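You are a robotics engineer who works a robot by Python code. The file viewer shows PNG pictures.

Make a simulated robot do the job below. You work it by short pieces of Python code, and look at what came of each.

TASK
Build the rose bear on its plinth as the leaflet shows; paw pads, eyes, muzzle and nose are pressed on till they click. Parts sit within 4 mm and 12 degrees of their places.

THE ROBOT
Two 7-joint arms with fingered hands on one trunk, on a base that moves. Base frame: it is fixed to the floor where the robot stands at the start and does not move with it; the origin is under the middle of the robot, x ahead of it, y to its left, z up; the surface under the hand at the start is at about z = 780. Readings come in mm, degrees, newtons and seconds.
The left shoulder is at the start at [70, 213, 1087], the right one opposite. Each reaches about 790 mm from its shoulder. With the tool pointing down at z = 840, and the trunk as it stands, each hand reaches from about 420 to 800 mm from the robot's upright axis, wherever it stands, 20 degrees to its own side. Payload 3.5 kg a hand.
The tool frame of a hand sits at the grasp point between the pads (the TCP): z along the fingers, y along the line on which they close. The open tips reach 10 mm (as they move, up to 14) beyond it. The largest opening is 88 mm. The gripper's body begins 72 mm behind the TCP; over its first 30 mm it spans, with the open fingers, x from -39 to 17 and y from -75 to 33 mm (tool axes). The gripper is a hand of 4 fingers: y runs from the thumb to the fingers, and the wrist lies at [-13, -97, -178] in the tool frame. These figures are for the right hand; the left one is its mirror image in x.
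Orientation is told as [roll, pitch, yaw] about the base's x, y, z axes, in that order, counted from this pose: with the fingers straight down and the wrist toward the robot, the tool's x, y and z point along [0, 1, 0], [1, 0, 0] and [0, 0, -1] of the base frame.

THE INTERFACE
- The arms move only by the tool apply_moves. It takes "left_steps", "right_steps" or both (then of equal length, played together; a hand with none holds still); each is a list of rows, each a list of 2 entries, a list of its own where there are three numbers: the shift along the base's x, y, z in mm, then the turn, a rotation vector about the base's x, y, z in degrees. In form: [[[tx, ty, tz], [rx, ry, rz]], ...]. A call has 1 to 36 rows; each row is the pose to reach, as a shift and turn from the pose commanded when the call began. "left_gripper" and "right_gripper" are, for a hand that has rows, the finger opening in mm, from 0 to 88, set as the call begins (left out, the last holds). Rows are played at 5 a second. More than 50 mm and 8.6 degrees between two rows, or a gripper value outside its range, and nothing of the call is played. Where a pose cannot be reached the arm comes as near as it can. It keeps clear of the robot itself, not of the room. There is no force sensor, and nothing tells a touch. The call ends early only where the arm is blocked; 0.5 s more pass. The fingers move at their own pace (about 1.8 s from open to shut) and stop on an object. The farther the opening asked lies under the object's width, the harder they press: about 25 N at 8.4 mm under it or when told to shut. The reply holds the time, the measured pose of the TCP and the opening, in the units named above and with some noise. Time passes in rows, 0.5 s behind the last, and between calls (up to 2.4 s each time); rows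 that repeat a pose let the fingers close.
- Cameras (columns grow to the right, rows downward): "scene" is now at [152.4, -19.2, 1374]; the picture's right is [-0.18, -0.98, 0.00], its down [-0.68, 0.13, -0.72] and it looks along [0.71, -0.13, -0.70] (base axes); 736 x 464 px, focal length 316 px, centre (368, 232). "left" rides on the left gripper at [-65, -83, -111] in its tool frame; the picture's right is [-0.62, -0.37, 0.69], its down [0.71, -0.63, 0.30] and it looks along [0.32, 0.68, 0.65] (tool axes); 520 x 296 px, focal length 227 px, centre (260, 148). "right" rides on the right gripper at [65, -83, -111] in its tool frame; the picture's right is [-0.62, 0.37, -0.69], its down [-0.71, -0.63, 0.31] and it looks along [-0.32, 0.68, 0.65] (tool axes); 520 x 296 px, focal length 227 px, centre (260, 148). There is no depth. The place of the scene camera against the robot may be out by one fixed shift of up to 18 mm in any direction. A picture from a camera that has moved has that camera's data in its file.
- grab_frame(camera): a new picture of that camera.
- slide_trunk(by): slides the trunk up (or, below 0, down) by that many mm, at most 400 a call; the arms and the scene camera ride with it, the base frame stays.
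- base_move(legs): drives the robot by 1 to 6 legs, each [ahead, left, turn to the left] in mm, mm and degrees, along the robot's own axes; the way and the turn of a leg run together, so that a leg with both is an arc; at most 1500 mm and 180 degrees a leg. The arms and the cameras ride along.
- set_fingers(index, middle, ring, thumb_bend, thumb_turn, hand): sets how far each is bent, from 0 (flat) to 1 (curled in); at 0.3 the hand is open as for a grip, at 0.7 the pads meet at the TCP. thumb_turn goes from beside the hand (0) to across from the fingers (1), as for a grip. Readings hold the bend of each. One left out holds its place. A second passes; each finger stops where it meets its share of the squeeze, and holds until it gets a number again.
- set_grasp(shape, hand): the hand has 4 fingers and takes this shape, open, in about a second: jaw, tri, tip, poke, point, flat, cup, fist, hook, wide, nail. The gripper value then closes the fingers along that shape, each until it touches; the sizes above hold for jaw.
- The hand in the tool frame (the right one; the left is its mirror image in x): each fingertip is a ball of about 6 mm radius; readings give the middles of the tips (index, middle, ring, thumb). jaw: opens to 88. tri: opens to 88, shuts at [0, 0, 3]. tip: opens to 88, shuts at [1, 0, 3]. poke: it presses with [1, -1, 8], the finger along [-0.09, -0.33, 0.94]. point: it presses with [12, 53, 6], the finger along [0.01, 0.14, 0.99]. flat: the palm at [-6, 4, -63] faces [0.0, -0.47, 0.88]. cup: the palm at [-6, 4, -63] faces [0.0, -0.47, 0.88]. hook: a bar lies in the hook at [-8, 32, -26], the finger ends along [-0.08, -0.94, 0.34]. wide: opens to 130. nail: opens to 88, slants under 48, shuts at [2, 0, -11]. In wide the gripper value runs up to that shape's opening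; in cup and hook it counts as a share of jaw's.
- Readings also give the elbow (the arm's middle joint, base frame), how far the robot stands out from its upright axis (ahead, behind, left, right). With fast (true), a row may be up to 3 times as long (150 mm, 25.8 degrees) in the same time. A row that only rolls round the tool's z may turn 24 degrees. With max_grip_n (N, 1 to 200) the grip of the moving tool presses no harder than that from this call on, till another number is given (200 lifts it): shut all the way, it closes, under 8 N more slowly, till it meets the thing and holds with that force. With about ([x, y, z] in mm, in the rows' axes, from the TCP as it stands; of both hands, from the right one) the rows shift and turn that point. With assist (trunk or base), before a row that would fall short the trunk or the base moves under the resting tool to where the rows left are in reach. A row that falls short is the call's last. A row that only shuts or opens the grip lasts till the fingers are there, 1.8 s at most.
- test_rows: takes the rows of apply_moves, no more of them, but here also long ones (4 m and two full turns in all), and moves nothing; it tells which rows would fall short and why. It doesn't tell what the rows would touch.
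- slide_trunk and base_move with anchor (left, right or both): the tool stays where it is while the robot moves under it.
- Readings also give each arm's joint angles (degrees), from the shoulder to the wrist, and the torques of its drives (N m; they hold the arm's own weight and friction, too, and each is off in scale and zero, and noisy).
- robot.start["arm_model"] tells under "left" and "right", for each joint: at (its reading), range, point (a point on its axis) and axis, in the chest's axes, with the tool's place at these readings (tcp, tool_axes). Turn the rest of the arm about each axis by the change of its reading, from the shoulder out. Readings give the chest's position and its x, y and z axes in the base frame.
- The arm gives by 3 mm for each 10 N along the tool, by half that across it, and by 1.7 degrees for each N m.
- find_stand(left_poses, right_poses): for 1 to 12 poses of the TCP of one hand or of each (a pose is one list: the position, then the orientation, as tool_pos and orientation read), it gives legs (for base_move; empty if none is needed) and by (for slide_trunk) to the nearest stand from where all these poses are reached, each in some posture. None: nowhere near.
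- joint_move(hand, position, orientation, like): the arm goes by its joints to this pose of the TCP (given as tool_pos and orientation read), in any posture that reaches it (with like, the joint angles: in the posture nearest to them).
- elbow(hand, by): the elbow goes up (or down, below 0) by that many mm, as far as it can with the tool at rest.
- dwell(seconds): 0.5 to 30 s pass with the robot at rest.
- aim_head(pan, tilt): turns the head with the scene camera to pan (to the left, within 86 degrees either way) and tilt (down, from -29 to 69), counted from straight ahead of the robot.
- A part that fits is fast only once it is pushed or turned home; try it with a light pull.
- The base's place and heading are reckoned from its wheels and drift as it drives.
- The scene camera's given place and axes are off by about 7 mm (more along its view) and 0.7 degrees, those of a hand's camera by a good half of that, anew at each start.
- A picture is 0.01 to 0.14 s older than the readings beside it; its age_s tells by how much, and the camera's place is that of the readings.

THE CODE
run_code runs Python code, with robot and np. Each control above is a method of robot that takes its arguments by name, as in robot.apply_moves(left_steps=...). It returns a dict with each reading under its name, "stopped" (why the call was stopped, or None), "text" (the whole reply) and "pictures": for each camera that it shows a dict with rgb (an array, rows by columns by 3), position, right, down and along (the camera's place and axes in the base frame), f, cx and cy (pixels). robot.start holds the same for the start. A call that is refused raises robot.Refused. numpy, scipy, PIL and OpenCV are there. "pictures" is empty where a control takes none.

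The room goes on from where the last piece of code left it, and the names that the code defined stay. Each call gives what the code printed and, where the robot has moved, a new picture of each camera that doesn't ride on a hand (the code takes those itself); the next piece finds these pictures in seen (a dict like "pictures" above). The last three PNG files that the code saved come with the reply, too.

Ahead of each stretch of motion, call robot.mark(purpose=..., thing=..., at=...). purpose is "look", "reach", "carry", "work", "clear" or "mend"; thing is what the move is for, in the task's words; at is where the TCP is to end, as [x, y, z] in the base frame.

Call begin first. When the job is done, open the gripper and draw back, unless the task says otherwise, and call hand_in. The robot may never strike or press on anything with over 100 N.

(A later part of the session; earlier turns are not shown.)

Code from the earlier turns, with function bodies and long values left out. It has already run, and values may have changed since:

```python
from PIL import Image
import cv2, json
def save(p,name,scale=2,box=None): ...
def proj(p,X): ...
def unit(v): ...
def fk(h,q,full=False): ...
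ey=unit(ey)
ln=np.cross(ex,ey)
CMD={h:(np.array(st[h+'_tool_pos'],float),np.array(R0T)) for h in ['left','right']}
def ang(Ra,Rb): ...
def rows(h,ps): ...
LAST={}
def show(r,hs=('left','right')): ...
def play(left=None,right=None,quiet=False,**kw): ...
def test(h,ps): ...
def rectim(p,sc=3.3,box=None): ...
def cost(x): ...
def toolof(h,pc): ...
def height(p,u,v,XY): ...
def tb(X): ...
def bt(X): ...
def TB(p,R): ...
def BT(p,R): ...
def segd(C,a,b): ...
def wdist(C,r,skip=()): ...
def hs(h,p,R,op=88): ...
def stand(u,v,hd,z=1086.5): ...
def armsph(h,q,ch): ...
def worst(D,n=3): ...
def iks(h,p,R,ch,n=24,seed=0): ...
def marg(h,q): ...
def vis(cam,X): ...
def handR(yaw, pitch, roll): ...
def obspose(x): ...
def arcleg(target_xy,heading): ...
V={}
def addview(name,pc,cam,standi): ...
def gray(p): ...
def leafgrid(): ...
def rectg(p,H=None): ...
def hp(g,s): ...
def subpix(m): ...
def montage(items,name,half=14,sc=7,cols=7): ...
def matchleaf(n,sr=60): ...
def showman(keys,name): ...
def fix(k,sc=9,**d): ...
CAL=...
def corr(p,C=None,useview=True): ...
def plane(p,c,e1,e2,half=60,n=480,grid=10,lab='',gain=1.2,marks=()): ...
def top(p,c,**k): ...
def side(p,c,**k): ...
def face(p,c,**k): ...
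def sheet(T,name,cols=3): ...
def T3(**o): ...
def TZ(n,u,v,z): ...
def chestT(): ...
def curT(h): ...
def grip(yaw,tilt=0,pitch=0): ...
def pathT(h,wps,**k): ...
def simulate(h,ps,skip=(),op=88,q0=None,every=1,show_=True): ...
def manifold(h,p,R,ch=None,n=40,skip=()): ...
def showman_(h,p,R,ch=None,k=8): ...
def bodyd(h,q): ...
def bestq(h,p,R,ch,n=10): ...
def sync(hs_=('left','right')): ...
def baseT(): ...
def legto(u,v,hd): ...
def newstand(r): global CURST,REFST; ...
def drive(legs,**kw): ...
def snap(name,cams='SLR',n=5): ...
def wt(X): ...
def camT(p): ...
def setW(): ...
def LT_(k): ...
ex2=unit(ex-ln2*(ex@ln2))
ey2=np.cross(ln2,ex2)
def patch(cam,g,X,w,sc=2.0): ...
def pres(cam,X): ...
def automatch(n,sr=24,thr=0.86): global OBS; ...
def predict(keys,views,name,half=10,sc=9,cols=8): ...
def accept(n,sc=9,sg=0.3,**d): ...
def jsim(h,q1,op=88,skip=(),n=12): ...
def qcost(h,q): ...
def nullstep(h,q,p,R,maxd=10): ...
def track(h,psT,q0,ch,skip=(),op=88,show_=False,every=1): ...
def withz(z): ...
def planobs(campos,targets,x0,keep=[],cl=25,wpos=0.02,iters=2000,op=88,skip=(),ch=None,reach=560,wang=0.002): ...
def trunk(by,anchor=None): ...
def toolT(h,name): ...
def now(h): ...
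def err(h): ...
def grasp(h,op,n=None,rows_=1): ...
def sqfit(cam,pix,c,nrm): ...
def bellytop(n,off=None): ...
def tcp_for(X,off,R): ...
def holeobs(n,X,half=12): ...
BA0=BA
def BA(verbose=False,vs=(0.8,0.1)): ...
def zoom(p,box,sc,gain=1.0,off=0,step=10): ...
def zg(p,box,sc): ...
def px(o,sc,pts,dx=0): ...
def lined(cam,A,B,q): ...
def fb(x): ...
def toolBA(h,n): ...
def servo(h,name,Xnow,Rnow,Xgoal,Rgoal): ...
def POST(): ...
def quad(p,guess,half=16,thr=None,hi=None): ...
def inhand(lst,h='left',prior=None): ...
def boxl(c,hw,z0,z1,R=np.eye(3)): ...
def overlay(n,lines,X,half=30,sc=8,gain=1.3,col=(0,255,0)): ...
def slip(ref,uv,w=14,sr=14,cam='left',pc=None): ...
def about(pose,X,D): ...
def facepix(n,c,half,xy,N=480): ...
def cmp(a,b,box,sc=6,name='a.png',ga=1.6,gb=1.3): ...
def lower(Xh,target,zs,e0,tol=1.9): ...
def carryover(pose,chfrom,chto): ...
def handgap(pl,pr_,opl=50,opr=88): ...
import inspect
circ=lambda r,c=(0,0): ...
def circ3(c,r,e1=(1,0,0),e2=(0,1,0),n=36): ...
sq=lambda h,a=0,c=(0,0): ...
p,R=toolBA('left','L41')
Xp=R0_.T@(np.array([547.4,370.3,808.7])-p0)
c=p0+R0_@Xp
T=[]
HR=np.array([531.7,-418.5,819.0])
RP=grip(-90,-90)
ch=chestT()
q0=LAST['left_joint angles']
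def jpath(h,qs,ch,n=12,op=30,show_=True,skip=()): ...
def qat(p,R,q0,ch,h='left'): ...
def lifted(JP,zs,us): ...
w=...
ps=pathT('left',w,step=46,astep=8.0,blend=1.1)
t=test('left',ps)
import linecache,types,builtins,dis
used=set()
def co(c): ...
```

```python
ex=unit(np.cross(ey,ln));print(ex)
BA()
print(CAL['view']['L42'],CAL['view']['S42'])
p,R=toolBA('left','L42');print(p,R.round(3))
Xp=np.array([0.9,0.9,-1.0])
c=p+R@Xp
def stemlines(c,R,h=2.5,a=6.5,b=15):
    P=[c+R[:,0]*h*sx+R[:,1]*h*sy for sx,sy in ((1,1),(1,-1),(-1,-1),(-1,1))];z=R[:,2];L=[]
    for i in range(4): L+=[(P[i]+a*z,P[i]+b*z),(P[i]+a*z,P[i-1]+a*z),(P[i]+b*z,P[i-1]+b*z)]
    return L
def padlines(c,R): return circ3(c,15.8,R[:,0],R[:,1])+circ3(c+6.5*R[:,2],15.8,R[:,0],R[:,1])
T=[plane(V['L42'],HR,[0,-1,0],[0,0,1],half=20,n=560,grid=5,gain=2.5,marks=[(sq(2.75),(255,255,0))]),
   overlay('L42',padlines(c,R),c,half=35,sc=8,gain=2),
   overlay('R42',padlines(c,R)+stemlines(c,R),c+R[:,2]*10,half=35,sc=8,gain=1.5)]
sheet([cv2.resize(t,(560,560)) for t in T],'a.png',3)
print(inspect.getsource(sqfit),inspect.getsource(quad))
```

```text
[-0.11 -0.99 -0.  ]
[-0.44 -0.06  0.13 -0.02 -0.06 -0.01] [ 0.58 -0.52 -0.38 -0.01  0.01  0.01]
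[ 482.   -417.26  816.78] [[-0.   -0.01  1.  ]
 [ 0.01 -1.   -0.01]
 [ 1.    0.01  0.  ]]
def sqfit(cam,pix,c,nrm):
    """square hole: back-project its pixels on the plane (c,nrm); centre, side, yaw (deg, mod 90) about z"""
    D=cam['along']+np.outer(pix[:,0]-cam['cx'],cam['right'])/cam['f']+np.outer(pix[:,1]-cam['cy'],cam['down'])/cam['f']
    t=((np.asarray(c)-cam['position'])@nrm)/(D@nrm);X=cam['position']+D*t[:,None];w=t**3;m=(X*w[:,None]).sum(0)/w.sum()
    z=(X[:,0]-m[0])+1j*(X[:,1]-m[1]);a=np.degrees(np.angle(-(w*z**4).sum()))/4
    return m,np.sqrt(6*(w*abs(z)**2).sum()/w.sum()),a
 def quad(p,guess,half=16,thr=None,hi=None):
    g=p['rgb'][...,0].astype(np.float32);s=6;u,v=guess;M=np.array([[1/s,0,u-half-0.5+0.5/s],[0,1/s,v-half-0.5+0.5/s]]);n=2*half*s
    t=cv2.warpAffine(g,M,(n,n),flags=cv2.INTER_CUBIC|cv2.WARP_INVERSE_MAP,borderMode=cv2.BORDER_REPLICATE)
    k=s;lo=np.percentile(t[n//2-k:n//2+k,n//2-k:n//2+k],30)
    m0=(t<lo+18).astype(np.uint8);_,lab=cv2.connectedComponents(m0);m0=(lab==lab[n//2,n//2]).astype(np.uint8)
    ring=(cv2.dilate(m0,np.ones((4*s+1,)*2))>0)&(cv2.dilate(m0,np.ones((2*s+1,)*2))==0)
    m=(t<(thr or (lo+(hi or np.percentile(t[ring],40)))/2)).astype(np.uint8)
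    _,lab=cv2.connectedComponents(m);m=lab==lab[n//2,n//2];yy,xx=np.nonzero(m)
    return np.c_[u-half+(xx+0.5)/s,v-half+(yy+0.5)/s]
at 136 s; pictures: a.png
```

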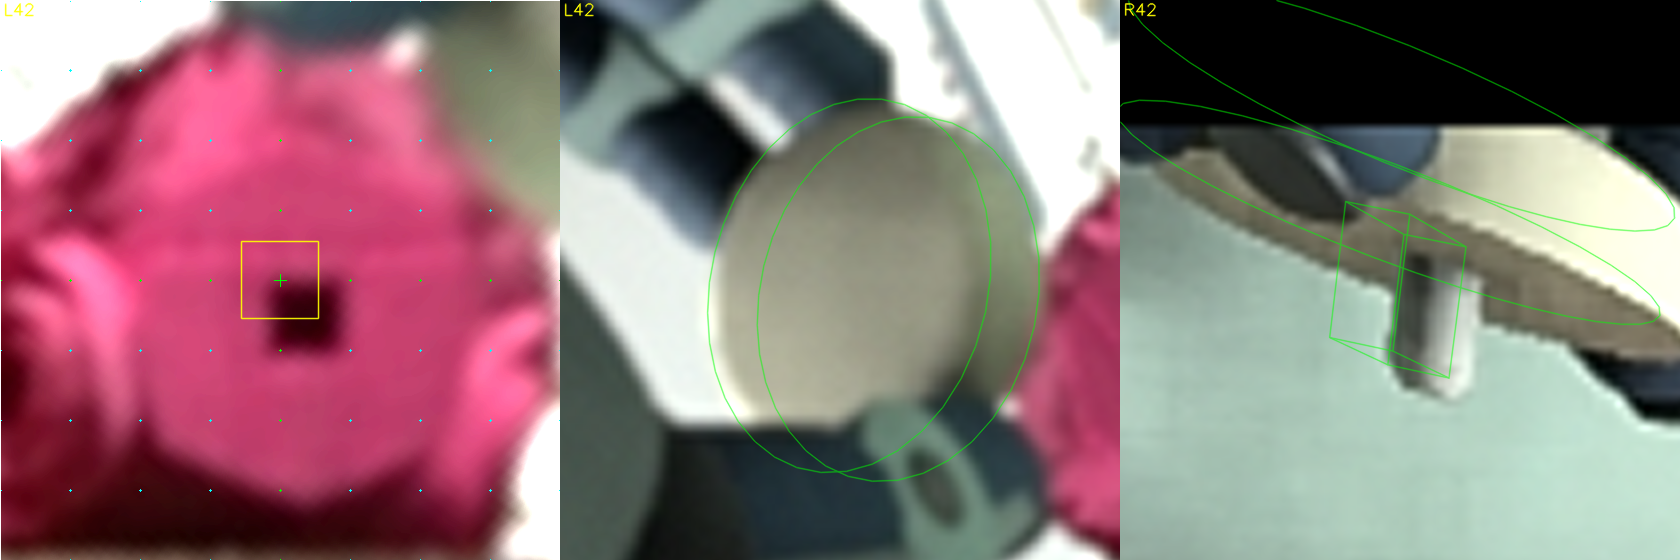

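```python
def onface(n,X,a,b): return tuple(proj(camT(V[n]),np.asarray(X)+[0,-a,b]))
HR0=np.array([531.7,-418.3,819.3])
ob=dict(L35=onface('L35',HR0,-0.3,-0.1),L36=onface('L36',HR0,0.3,-0.8),S36=onface('S36',HR0,0.1,0.0),L42=onface('L42',HR,1.8,-2.7))
print(T3(**ob))
for k in ('L35','L36','S36'): print(k,T3(**{k:ob[k],'L42':ob['L42']}))
print(np.array(V['R42']['position'])-V['R38']['position'])
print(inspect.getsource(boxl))
T=[overlay('R42',boxl(LT_('sock')[:2],9.5,797.5,819)+boxl(LT_('sock')[:2],4,818.9,819),LT_('sock'),half=30,sc=9,gain=1.6),
   overlay('R42',boxl(POST()[:2],5.85,860,951),np.r_[POST()[:2],866],half=30,sc=9,gain=1.6),
   overlay('R42',boxl(POST()[:2],5.85,860,951),np.r_[POST()[:2],940],half=30,sc=9,gain=1.6)]
c2=np.array([533.5,-419.5,818])
T+=[overlay('R42',circ3(c2,13,(0,1,0),(0,0,1))+circ3(c2,3.6,(0,1,0),(0,0,1),4),c2,half=30,sc=9,gain=2.2)]
T+=[overlay('L42',boxl(LT_('sock')[:2],9.5,797.5,819),LT_('sock'),half=30,sc=9,gain=2.2),overlay('S42',padlines(c,R),c,half=30,sc=9,gain=1.5)]
sheet(T,'a.png',3)
```

```text
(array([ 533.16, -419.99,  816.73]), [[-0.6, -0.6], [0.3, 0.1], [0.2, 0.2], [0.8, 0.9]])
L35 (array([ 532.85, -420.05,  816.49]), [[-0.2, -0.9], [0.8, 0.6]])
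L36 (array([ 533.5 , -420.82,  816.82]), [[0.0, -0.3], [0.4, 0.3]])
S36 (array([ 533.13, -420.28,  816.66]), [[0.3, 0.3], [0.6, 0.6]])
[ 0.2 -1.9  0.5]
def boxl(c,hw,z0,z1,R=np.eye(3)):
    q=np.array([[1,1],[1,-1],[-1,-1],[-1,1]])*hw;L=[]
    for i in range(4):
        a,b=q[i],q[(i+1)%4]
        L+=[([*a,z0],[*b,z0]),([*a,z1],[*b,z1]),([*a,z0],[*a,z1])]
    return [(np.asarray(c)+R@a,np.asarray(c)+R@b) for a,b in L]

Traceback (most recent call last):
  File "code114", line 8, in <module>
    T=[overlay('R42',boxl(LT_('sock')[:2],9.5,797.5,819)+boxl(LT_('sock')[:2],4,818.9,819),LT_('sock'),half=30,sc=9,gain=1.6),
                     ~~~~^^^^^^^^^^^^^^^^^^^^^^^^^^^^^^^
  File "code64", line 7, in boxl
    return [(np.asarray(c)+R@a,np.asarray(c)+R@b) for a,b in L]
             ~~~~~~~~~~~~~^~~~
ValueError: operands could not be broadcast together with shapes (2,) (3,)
at 136 s; pictures: none, as the robot has not moved
```

```python
z0=lambda X:np.r_[np.asarray(X)[:2],0]
T=[overlay('R42',boxl(z0(LT_('sock')),9.5,797.5,819)+boxl(z0(LT_('sock')),4,818.9,819),LT_('sock'),half=30,sc=9,gain=1.6),
   overlay('R42',boxl(z0(POST()),5.85,860,951),z0(POST())+[0,0,866],half=30,sc=9,gain=1.6),
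   overlay('R42',boxl(z0(POST()),5.85,860,951),z0(POST())+[0,0,940],half=30,sc=9,gain=1.6)]
c2=np.array([533.2,-420.2,816.7])
T+=[overlay('R42',circ3(c2,13,(0,1,0),(0,0,1))+circ3(c2,3.6,(0,1,0),(0,0,1),4),c2,half=30,sc=9,gain=2.2)]
T+=[overlay('L42',boxl(z0(LT_('sock')),9.5,797.5,819),LT_('sock'),half=30,sc=9,gain=2.2),overlay('S42',padlines(c,R),c,half=30,sc=9,gain=1.5)]
sheet(T,'a.png',3)
```

```text
at 136 s; pictures: a.png
```

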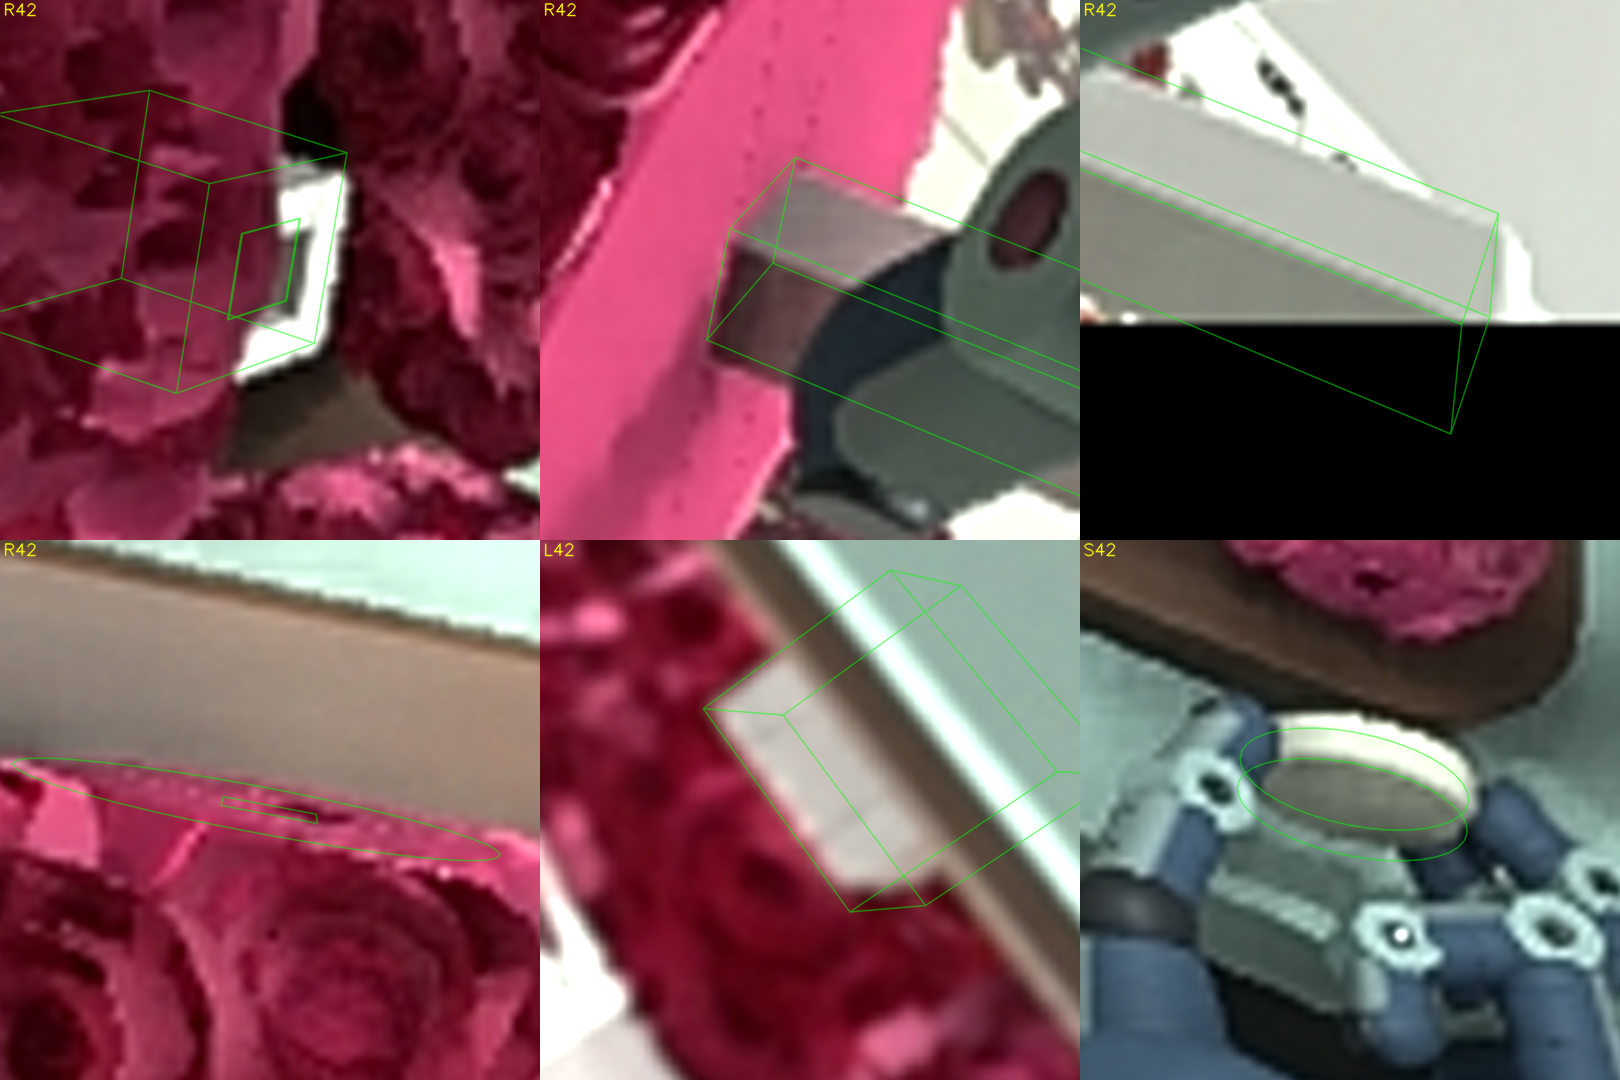

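```python
pc,Rc=curT('left')
robot.mark(purpose='carry',thing='paw pad',at=tb(pc+[44,-0.7,-1.3]).round().tolist())
r=play(left=[TB(pc+d,Rc) for d in (np.array([10,-0.4,-0.6]),np.array([19,-0.7,-1.2]),np.array([22,-0.7,-1.3]))]);err('left')
snap('43','SLR',5);automatch('S43');automatch('L43');BA()
p,R=toolBA('left','L43');print(p,R.round(3));c=p+R@Xp
H1=np.array([531.,-419.,815.8])
T=[plane(V['L43'],H1,[0,-1,0],[0,0,1],half=20,n=560,grid=5,gain=2.5,marks=[(sq(2.75),(255,255,0))]),
   overlay('L43',padlines(c,R),c,half=35,sc=8,gain=2),
   overlay('R43',padlines(c,R)+stemlines(c,R)+circ3(H1,3.6,(0,1,0),(0,0,1),4),c+R[:,2]*12,half=40,sc=7,gain=1.5)]
sheet([cv2.resize(t,(560,560)) for t in T],'a.png',3)
u,v=proj(camT(V['R43']),c+R[:,2]*12);print(u,v);Image.fromarray(zoom(V['R43'],(80,10,180,120),10,1.7)).save('b.png')
```

```text
left pos [ 447.6 -476.9  816.5] rpy [90.2, -0.5, -97.5] err [ 1.06  0.34 -1.2 ] [-0.52 -0.13 -0.35] open 23.7 
  q [94.1, -23.7, 34.7, 76.3, 3.8, 73.2, -119.1] elb [302.1, -171.7, 1059.9] tq [12.25, 0.47, 2.75, -2.41, -0.48, 0.57, 0.1]
  t 137.3 chest [-36.0, -133.7, 1064.1] base [-38.1, -130.6, -20.0]
left at [ 505.84 -418.79  815.08] err [ 1.85  0.09 -2.62] [-0.36  0.03 -0.3 ]
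S43 201 198 shift px [-0.07 -0.09]
L43 few 3
[ 505.95 -418.85  815.08] [[ 0.   -0.01  1.  ]
 [ 0.01 -1.   -0.01]
 [ 1.    0.01 -0.  ]]
120.07580452890667 66.75363100346809
at 137 s; pictures: scene, a.png, b.png
```

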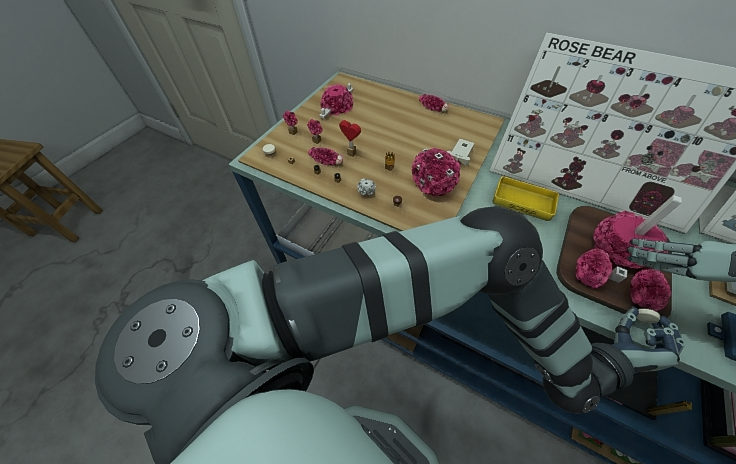

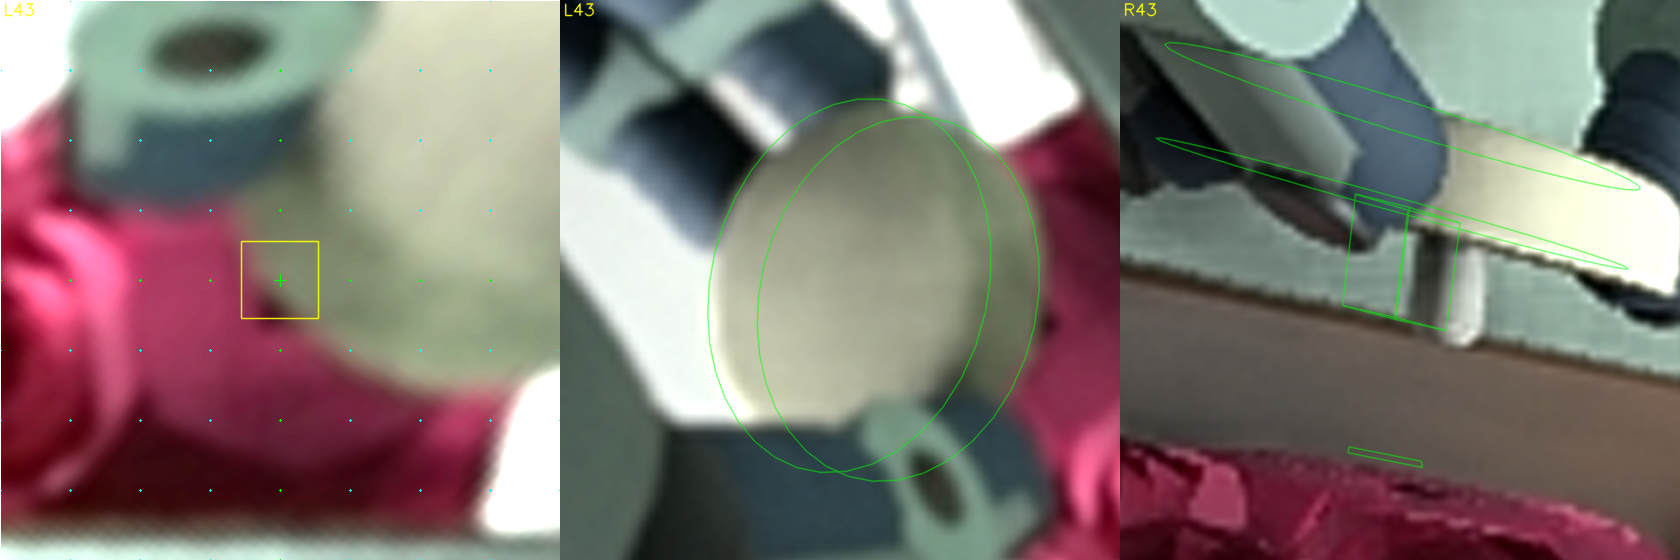

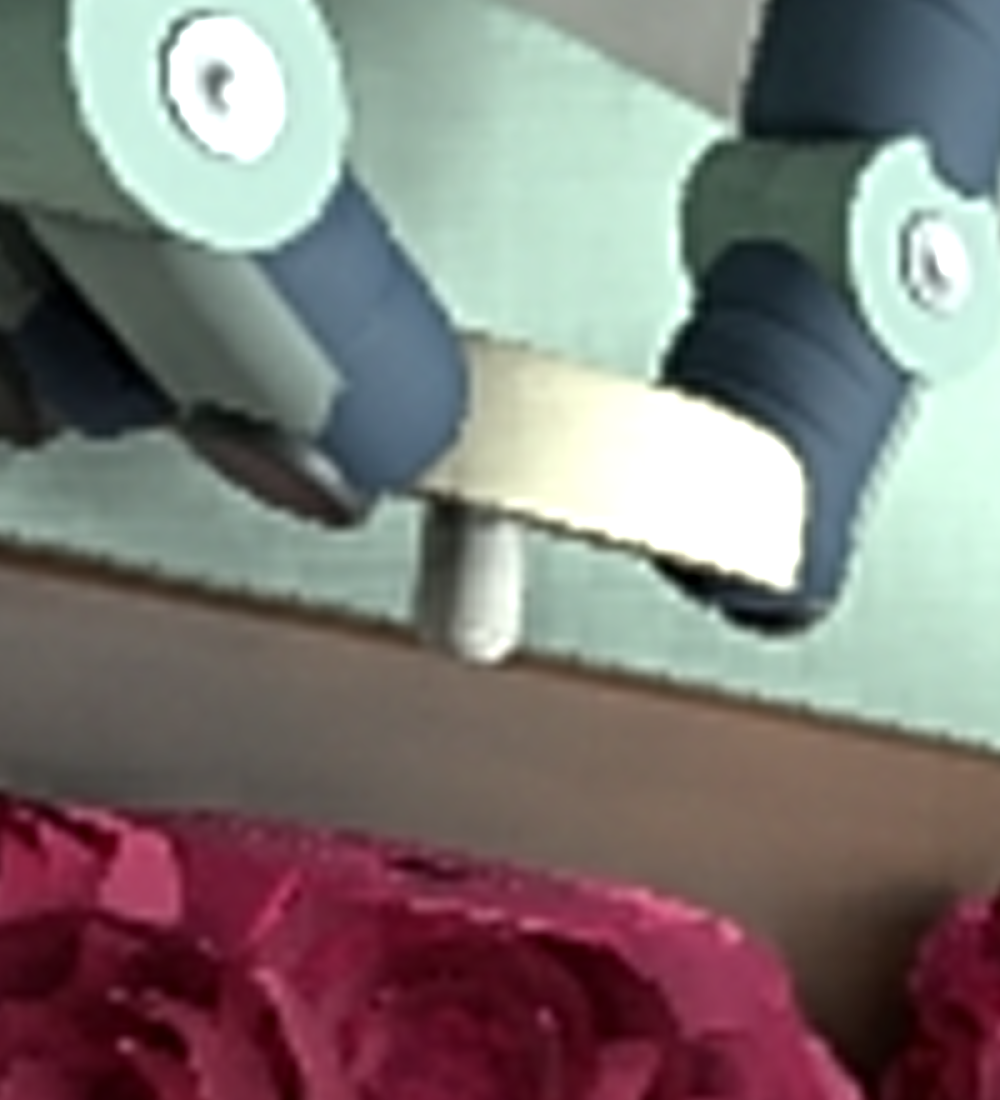

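```python
pc,Rc=curT('left');P43=pc.copy()
robot.mark(purpose='work',thing='paw pad',at=tb(pc+[23,-0.3,-0.1]).round().tolist())
r=play(left=[TB(pc+[d,-0.3,-0.1],Rc) for d in (6,10.5,13,15.5)]);err('left')
snap('44','LR',4)
sheet([zoom(V[n],(80,20,180,130),7,1.7) for n in ('R43','R44')],'a.png',2);slip('L43',(270,185),w=16)
```

```text
left pos [ 462.3 -480.4  816.3] rpy [90.1, -0.4, -97.5] err [ 0.42 -0.93 -1.3 ] [-0.41 -0.05 -0.35] open 23.7 
  q [93.5, -22.0, 34.3, 74.2, -1.9, 70.6, -124.5] elb [310.0, -166.8, 1050.3] tq [13.28, 0.67, 2.86, -2.49, -0.49, 0.52, 0.11]
  t 138.4 chest [-34.8, -134.2, 1060.1] base [-38.1, -130.6, -20.0]
left at [ 521.6  -417.98  814.75] err [ 1.99  1.25 -2.85] [-0.38  0.05 -0.36]
slip px [0.02 0.05] 0.99
at 138 s; pictures: scene, a.png
```

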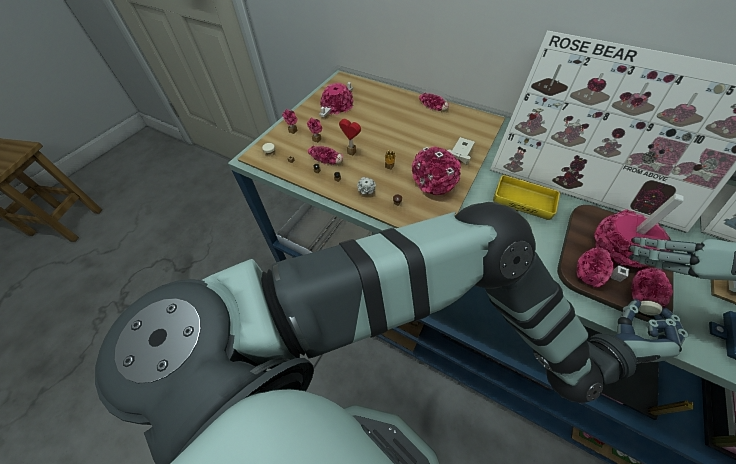

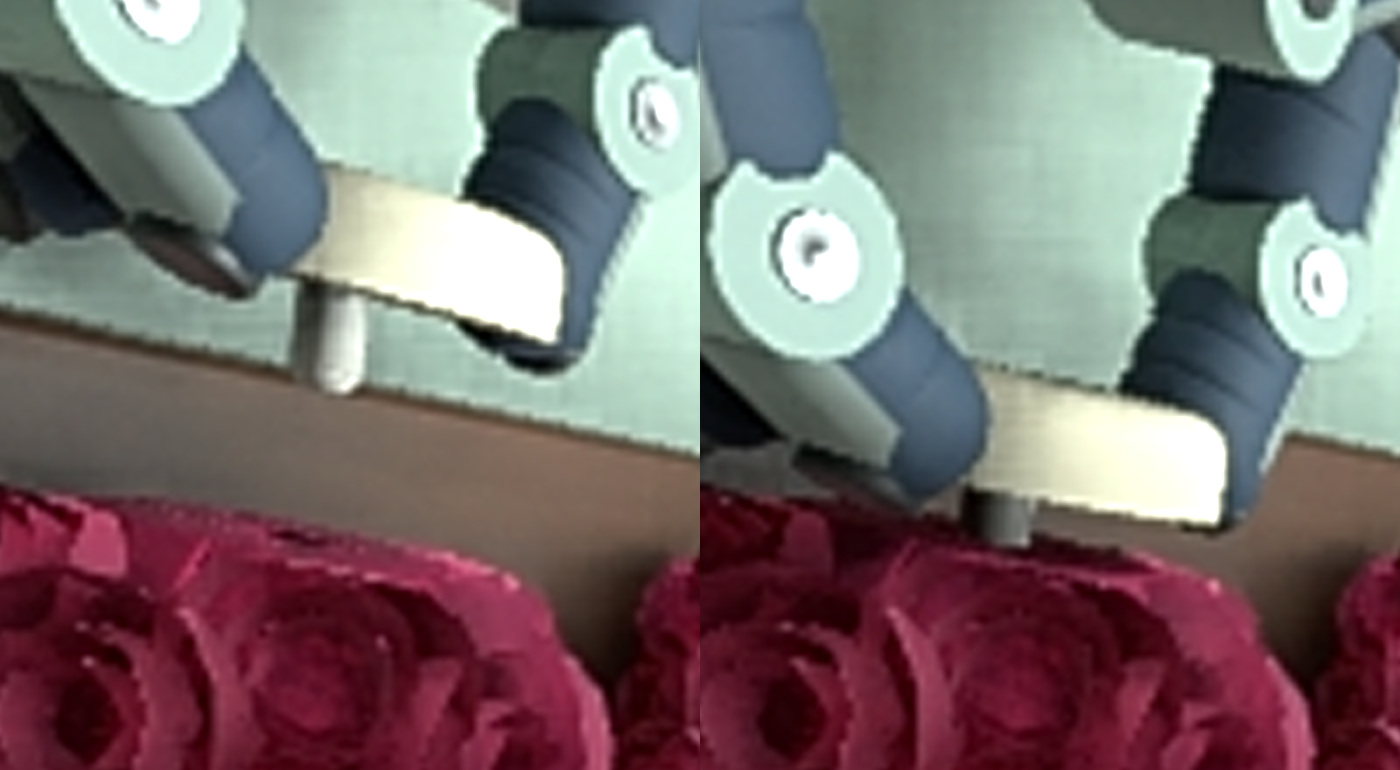

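```python
pc,Rc=curT('left');P44=pc.copy()
r=play(left=[TB(pc+[d,0,0],Rc) for d in (3,5.5,7.5)]);err('left')
snap('45','LR',4)
sheet([zoom(V[n],(80,20,180,130),7,1.7) for n in ('R44','R45')],'a.png',2);slip('L43',(270,185),w=16);print(r['left_fingertips'])
```

```text
left pos [ 468.4 -481.   814.4] rpy [89.9, -0.5, -97.7] err [-0.92 -0.6  -3.2 ] [-0.48  0.16 -0.55] open 25.0 
  q [93.4, -22.1, 33.7, 73.1, -2.2, 69.4, -124.0] elb [306.0, -166.4, 1051.7] tq [13.33, 2.67, 1.85, -3.91, -0.26, 0.77, 0.11]
  t 139.5 chest [-36.4, -133.6, 1060.0] base [-38.2, -130.6, -20.0]
left at [ 525.12 -419.1   816.56] err [-1.98  0.13 -1.04] [-0.31 -0.   -0.53]
slip px [-0.24  0.15] 0.98
[[-6.4, 18.0, 3.2], [8.3, 18.6, 3.9], [20.5, -2.9, -54.9], [-0.1, -18.7, 3.3]]
at 139 s; pictures: scene, a.png
```

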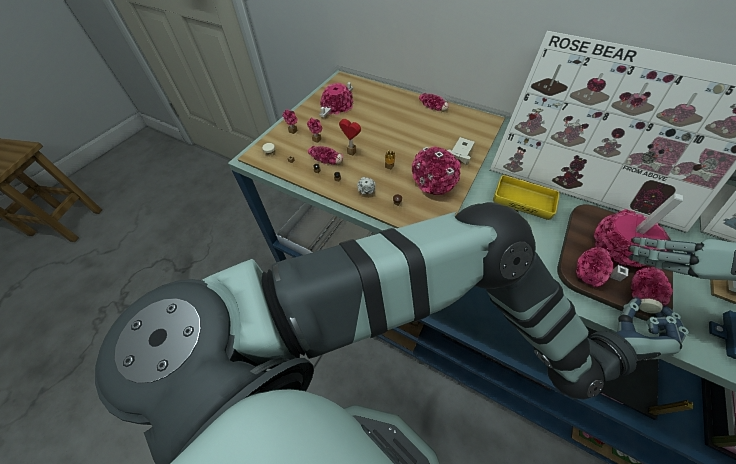

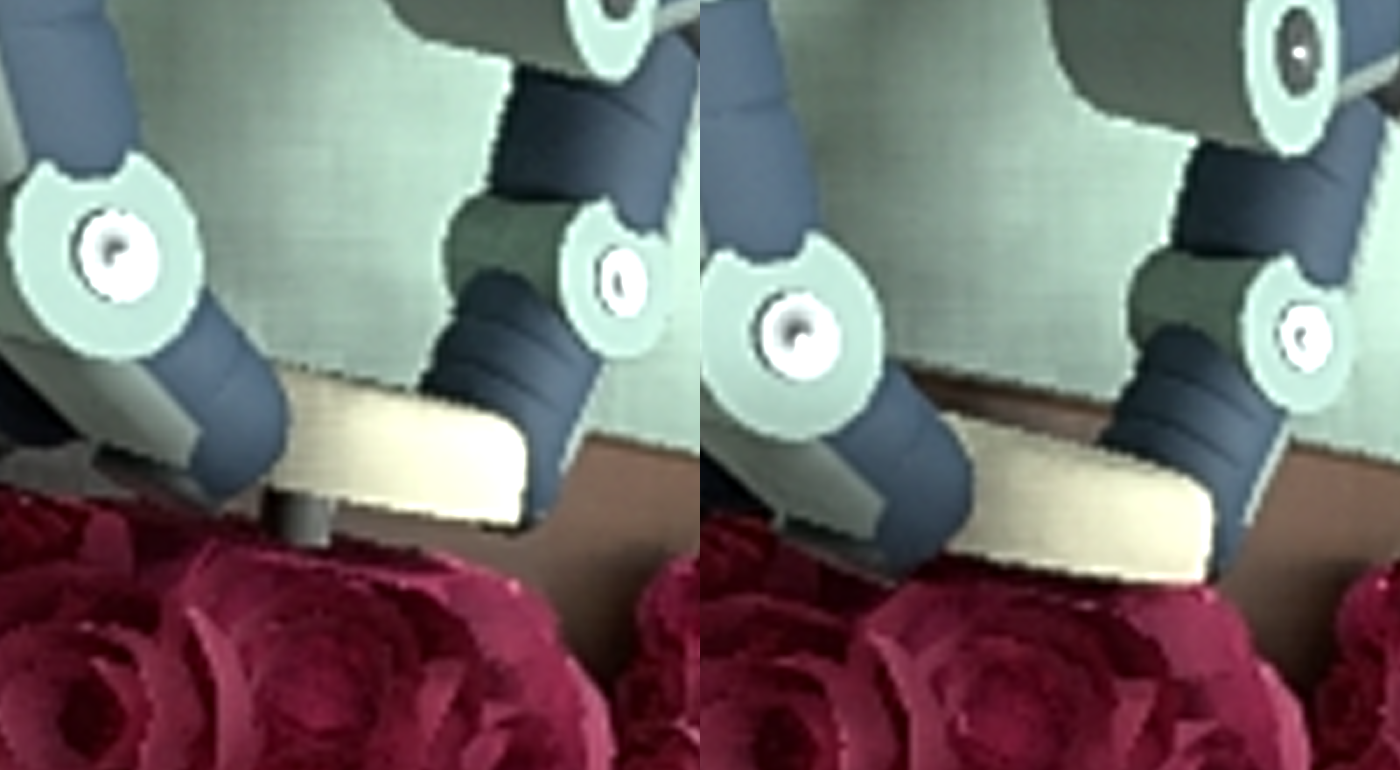

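```python
def force(h,q,dtq):
    pp,RR,pts_,axs=fk(h,np.array(q,float),True);J=np.cross(axs,pp-pts_)/1000
    f,res,_,_=np.linalg.lstsq(J,np.array(dtq,float),rcond=None);return chestT()[1]@f,(J@f-dtq).round(2)
tq44=np.array([13.28,0.67,2.86,-2.49,-0.49,0.52,0.11]);print(force('left',r['left_joint angles'],np.array(r['left_joint torques'])-tq44))
def shiftpx(a,b,uv,w=14,sr=8):
    A=gray(V[a]);B=gray(V[b]);u,v=int(uv[0]),int(uv[1]);f=lambda g:(lambda l:l-cv2.GaussianBlur(l,(0,0),6))(np.log(g+15))
    d,mx=subpix(cv2.matchTemplate(f(B)[v-w-sr:v+w+sr+1,u-w-sr:u+w+sr+1],f(A)[v-w:v+w+1,u-w:u+w+1],cv2.TM_CCOEFF_NORMED));return (None if d is None else (d-sr).round(2)),round(mx,2)
for nm,uv in dict(legR=(105,150),legL=(195,135),belly=(130,240),tray=(215,190),board=(245,110),plinth=(30,70),bg=(280,70)).items(): print(nm,shiftpx('R44','R45',uv),shiftpx('R43','R44',uv))
for n in ('R43','R44','R45'): print(camT(V[n])['position'])
```

```text
(array([ 5.47, -1.07, -2.03]), array([ 0.24,  0.09,  0.06,  0.25,  0.15, -0.34,  0.03]))
legR (array([-0.22,  4.35], dtype=float32), 0.85) (array([ 0.31, -0.35], dtype=float32), 0.85)
legL (array([-0.17,  1.09], dtype=float32), 0.75) (array([-0.08, -0.07], dtype=float32), 0.8)
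belly (array([-0.08,  1.51], dtype=float32), 0.8) (array([-0.28, -0.34], dtype=float32), 0.84)
tray (array([-0.19,  0.59], dtype=float32), 0.91) (array([-0.09, -0.1 ], dtype=float32), 0.98)
board (array([-0.01, -0.01], dtype=float32), 1.0) (array([-0.08, -0.34], dtype=float32), 0.99)
plinth (array([-0.13,  2.95], dtype=float32), 0.75) (array([-0.74,  0.03], dtype=float32), 0.58)
bg (array([-0.02, -0.03], dtype=float32), 0.99) (array([-0.02, -0.03], dtype=float32), 0.99)
[ 516.17 -530.11  924.94]
[ 516.17 -530.11  925.14]
[ 515.59 -530.28  925.14]
at 139 s; pictures: none, as the robot has not moved
```

```python
r=play(left=[TB(P44+[d,0,0],Rc) for d in (10,12.5)]);err('left');print(force('left',r['left_joint angles'],np.array(r['left_joint torques'])-tq44))
snap('46','LR',4)
sheet([zoom(V[n],(80,20,180,130),7,1.7) for n in ('R45','R46')],'a.png',2);slip('L43',(270,185),w=16);print(r['left_fingertips'])
for nm,uv in dict(legR=(105,150),legL=(195,135),belly=(130,240),tray=(215,190),plinth=(30,70),pad=(138,95)).items(): print(nm,shiftpx('R45','R46',uv))
```

```text
left pos [ 472.6 -482.3  815.8] rpy [89.8, -0.6, -97.7] err [-1.68 -1.28 -1.8 ] [-0.57  0.28 -0.56] open 25.4 
  q [91.4, -20.5, 34.0, 71.6, -8.4, 68.3, -130.9] elb [313.8, -159.9, 1042.2] tq [13.51, 2.65, 2.04, -3.81, -0.38, 0.86, 0.03]
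  t 140.3 chest [-35.8, -134.2, 1062.2] base [-38.1, -130.6, -20.0]
left at [ 529.8 -419.2  815.5] err [-2.3   0.04 -2.1 ] [-0.37  0.12 -0.6 ]
(array([ 4.6 , -0.34, -1.3 ]), array([ 0.2 ,  0.04,  0.02,  0.2 ,  0.25, -0.24,  0.09]))
slip px [-0.31 -0.07] 0.95
[[-6.1, 18.2, 3.0], [7.6, 17.8, 1.9], [20.5, -2.9, -54.9], [0.4, -18.9, 1.6]]
legR (None, 0)
legL (array([-0.86,  3.5 ], dtype=float32), 0.62)
belly (array([-0.75,  5.74], dtype=float32), 0.79)
tray (array([-1.14,  1.75], dtype=float32), 0.76)
plinth (None, 0)
pad (array([-2.24,  7.13], dtype=float32), 0.93)
at 140 s; pictures: scene, a.png
```

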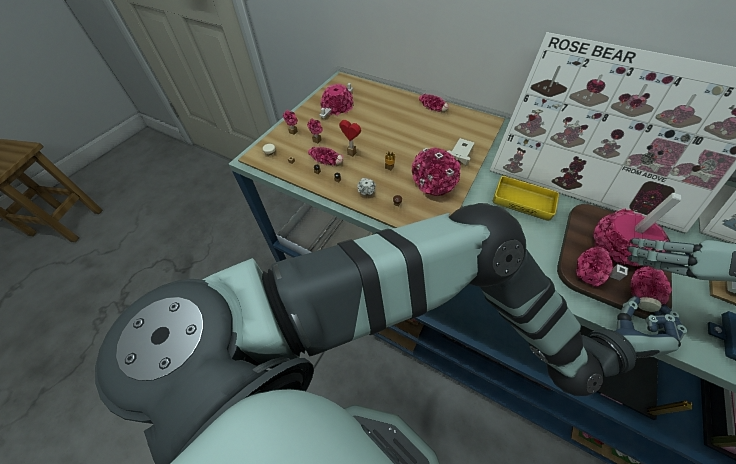

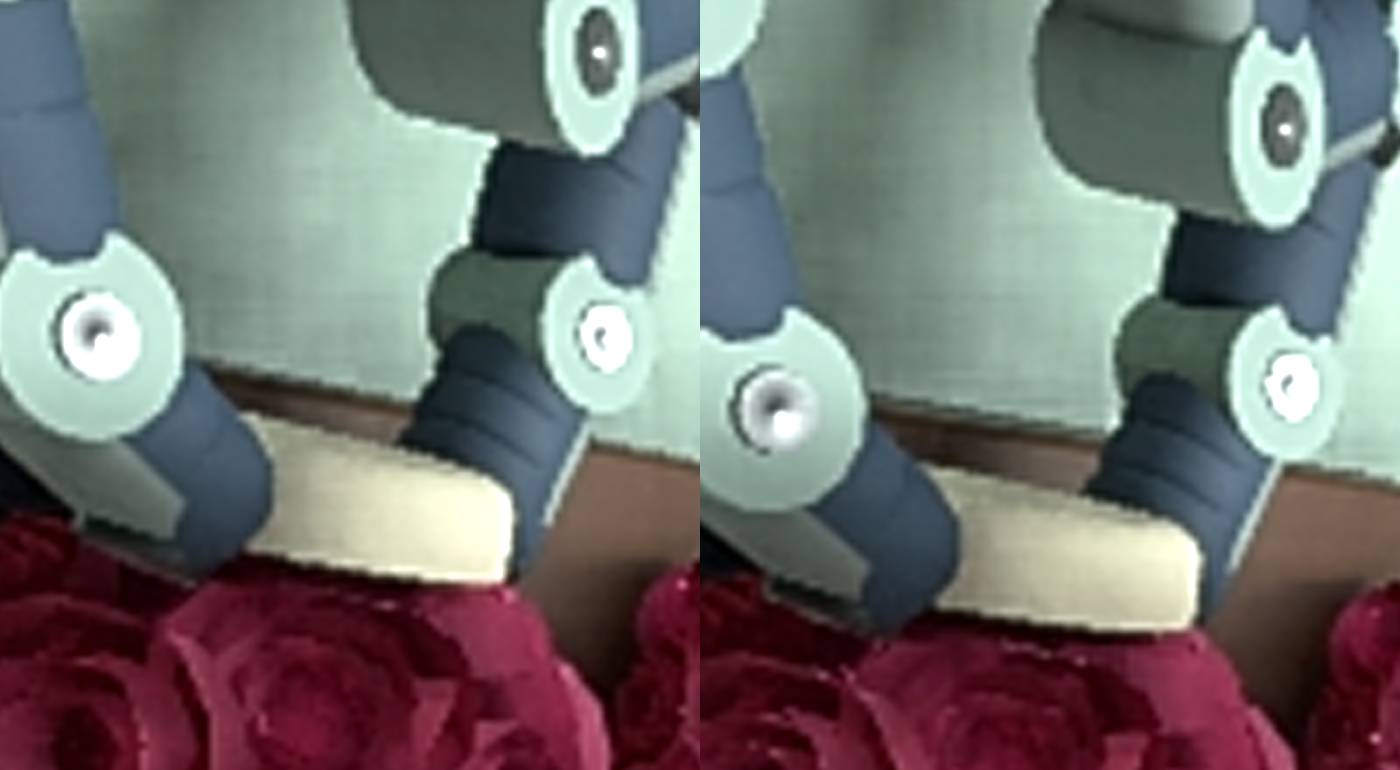

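```python
r=play(left=[TB(P44+[d,0,0],Rc) for d in (9,6,4)]);err('left');print(force('left',r['left_joint angles'],np.array(r['left_joint torques'])-tq44))
snap('47','LR',4)
sheet([zoom(V[n],(80,20,180,130),6,2.2) for n in ('R45','R46','R47')],'a.png',3);slip('L43',(270,185),w=16);print(r['left_fingertips'])
for nm,uv in dict(legR=(105,155),legL=(195,135),belly=(130,240),tray=(215,190),plinth=(30,80),pad=(138,102)).items(): print(nm,shiftpx('R46','R47',uv,sr=12))
```

```text
left pos [ 467.8 -479.6  815.3] rpy [90.0, -0.5, -97.5] err [ 1.95  0.37 -2.3 ] [-0.5   0.06 -0.35] open 25.3 
  q [91.6, -20.6, 34.4, 72.8, -7.9, 69.6, -131.0] elb [313.8, -160.4, 1045.2] tq [12.76, 0.11, 2.98, -2.54, -0.68, 0.51, 0.06]
  t 141.3 chest [-36.4, -133.3, 1063.5] base [-38.0, -130.6, -20.0]
left at [ 524.81 -418.87  813.71] err [ 1.21  0.36 -3.89] [-0.25  0.08 -0.38]
(array([ 0.19, -1.36, -0.85]), array([ 0.2 ,  0.07,  0.01,  0.21,  0.12, -0.26,  0.09]))
slip px [-0.05 -0.29] 0.98
[[-6.1, 18.2, 3.0], [7.5, 18.2, 2.6], [20.5, -2.9, -54.9], [0.4, -18.9, 1.6]]
legR (array([ 0.94, -3.68], dtype=float32), 0.86)
legL (array([ 0.24, -0.17], dtype=float32), 0.69)
belly (array([ 0.13, -0.46], dtype=float32), 0.8)
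tray (array([ 0.19, -0.21], dtype=float32), 0.96)
plinth (array([ 1.44, -1.16], dtype=float32), 0.69)
pad (array([ 3.09, -9.  ], dtype=float32), 0.79)
at 141 s; pictures: scene, a.png
```

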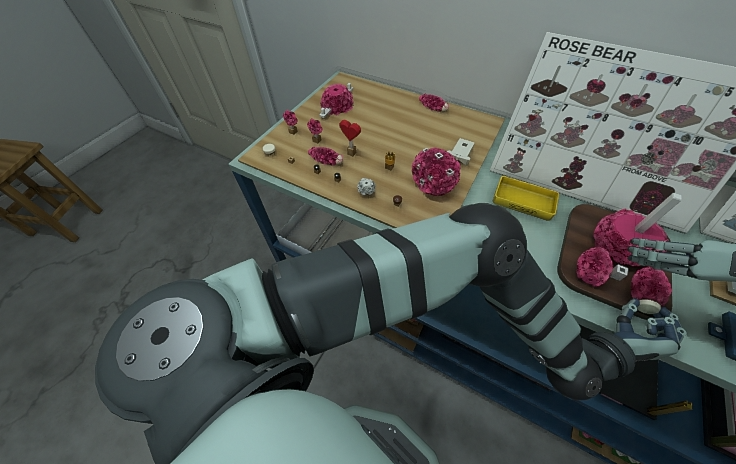

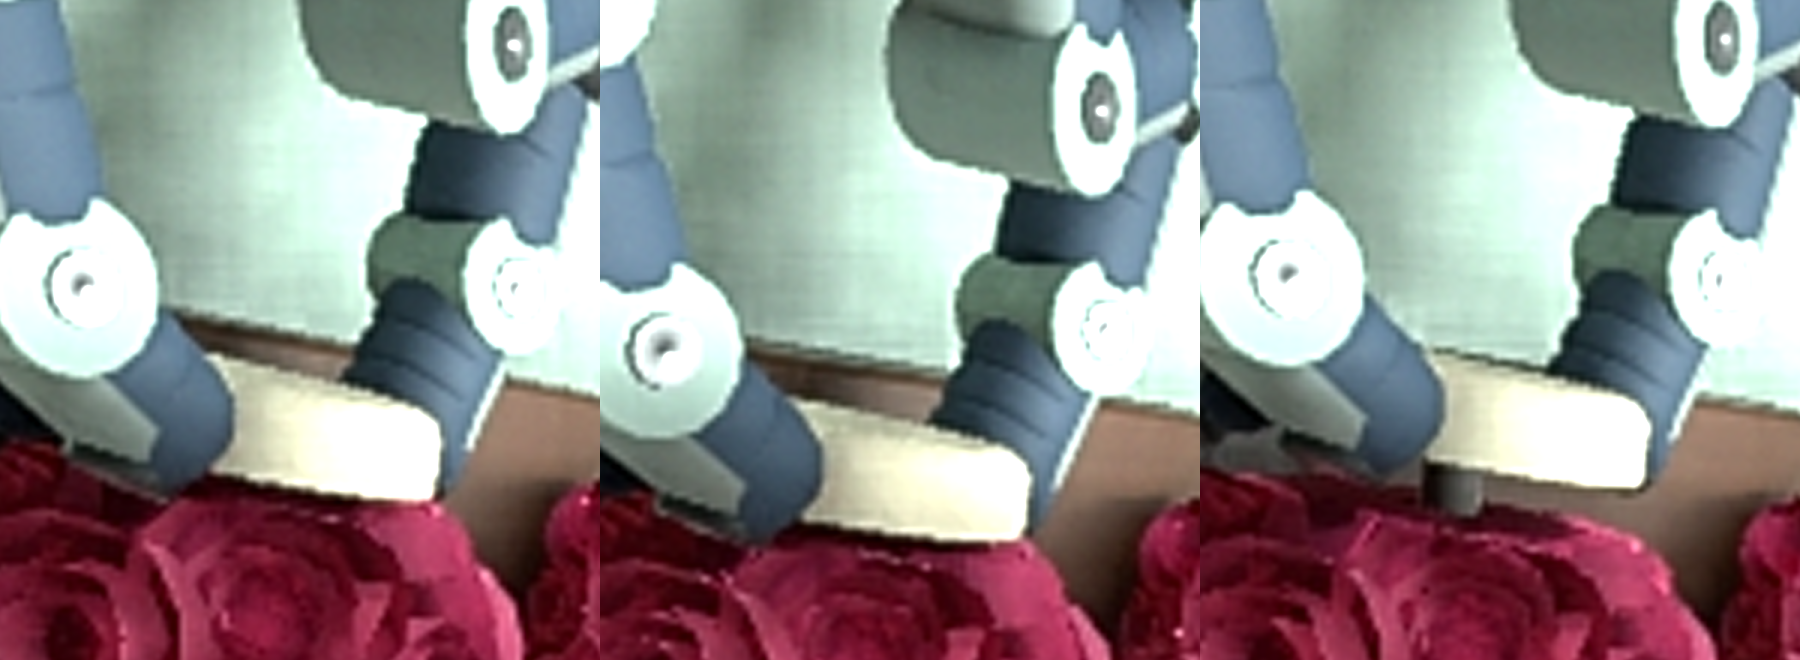

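```python
snap('47','S',5);automatch('S47');BA()
PO=z0(POST());print(PO)
T=[overlay('S43',boxl(PO,5.85,860,951),PO+[0,0,930],half=25,sc=9,gain=1.3),overlay('S47',boxl(PO,5.85,860,951),PO+[0,0,930],half=25,sc=9,gain=1.3),
   overlay('S47',boxl(z0(LT_('sock')),9.5,797.5,819),LT_('sock'),half=25,sc=9,gain=1.3),
   overlay('R43',boxl(PO,5.85,860,951),PO+[0,0,866],half=25,sc=9,gain=1.6),overlay('R47',boxl(PO,5.85,860,951),PO+[0,0,866],half=25,sc=9,gain=1.6),
   overlay('R47',boxl(z0(LT_('sock')),9.5,797.5,819),LT_('sock'),half=25,sc=9,gain=1.6)]
sheet(T,'a.png',3)
def postgrip(th,P):
    s,c_=np.sin(np.radians(th)),np.cos(np.radians(th));z=np.array([c_,0,-s]);y=np.array([0,1.,0]);R=np.c_[np.cross(y,z),y,z];return np.asarray(P)-R@[-2,0,3],R
ch=chestT()
for th in (35,42,50):
    g=postgrip(th,[654,-373.5,890]);ps=pathT('right',[(g[0]+[-30,0,8],g[1]),g],step=35,astep=7,blend=0.7)
    print(th,len(ps),track('right',[BT(*p) for p in ps],LAST['right_joint angles'],ch,skip=('post',)),min(handgap(CMD['left'],p,30,88) for p in ps),test('right',ps)[:200])
```

```text
S47 199 197 shift px [-0.01 -0.13]
[ 650.02 -373.25    0.  ]
35 8 (array([ 107.1 ,   21.43,   35.61,   64.29,  -19.79,  -21.07, -129.08]), array([ -0.,  14.,  12., 103., 203.])) 33.66463500571204 every row is in reach
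right fingertips at the last pose, as now bent (base frame): [[603.0, -404.0, 882.0], [612.0, -404.0, 893.0], [617.0, -405.0, 906.0], [593.0, -502.0, 887.0]]
42 8 (array([ 107.34,   18.88,   35.73,   58.91,  -16.33,  -28.9 , -123.07]), array([ -0.,  18.,  13., 104., 207.])) 50.62385915534878 every row is in reach
right fingertips at the last pose, as now bent (base frame): [[602.0, -404.0, 883.0], [612.0, -404.0, 893.0], [620.0, -405.0, 905.0], [593.0, -502.0, 887.0]]
50 8 (array([ 105.84,   15.53,   37.2 ,   50.13,  -12.05,  -39.65, -117.73]), array([ -0.,  22.,  13., 105., 204.])) 68.76153636138712 every row is in reach
right fingertips at the last pose, as now bent (base frame): [[602.0, -404.0, 884.0], [613.0, -404.0, 892.0], [622.0, -405.0, 903.0], [593.0, -502.0, 888.0]]
at 141 s; pictures: scene, a.png
```

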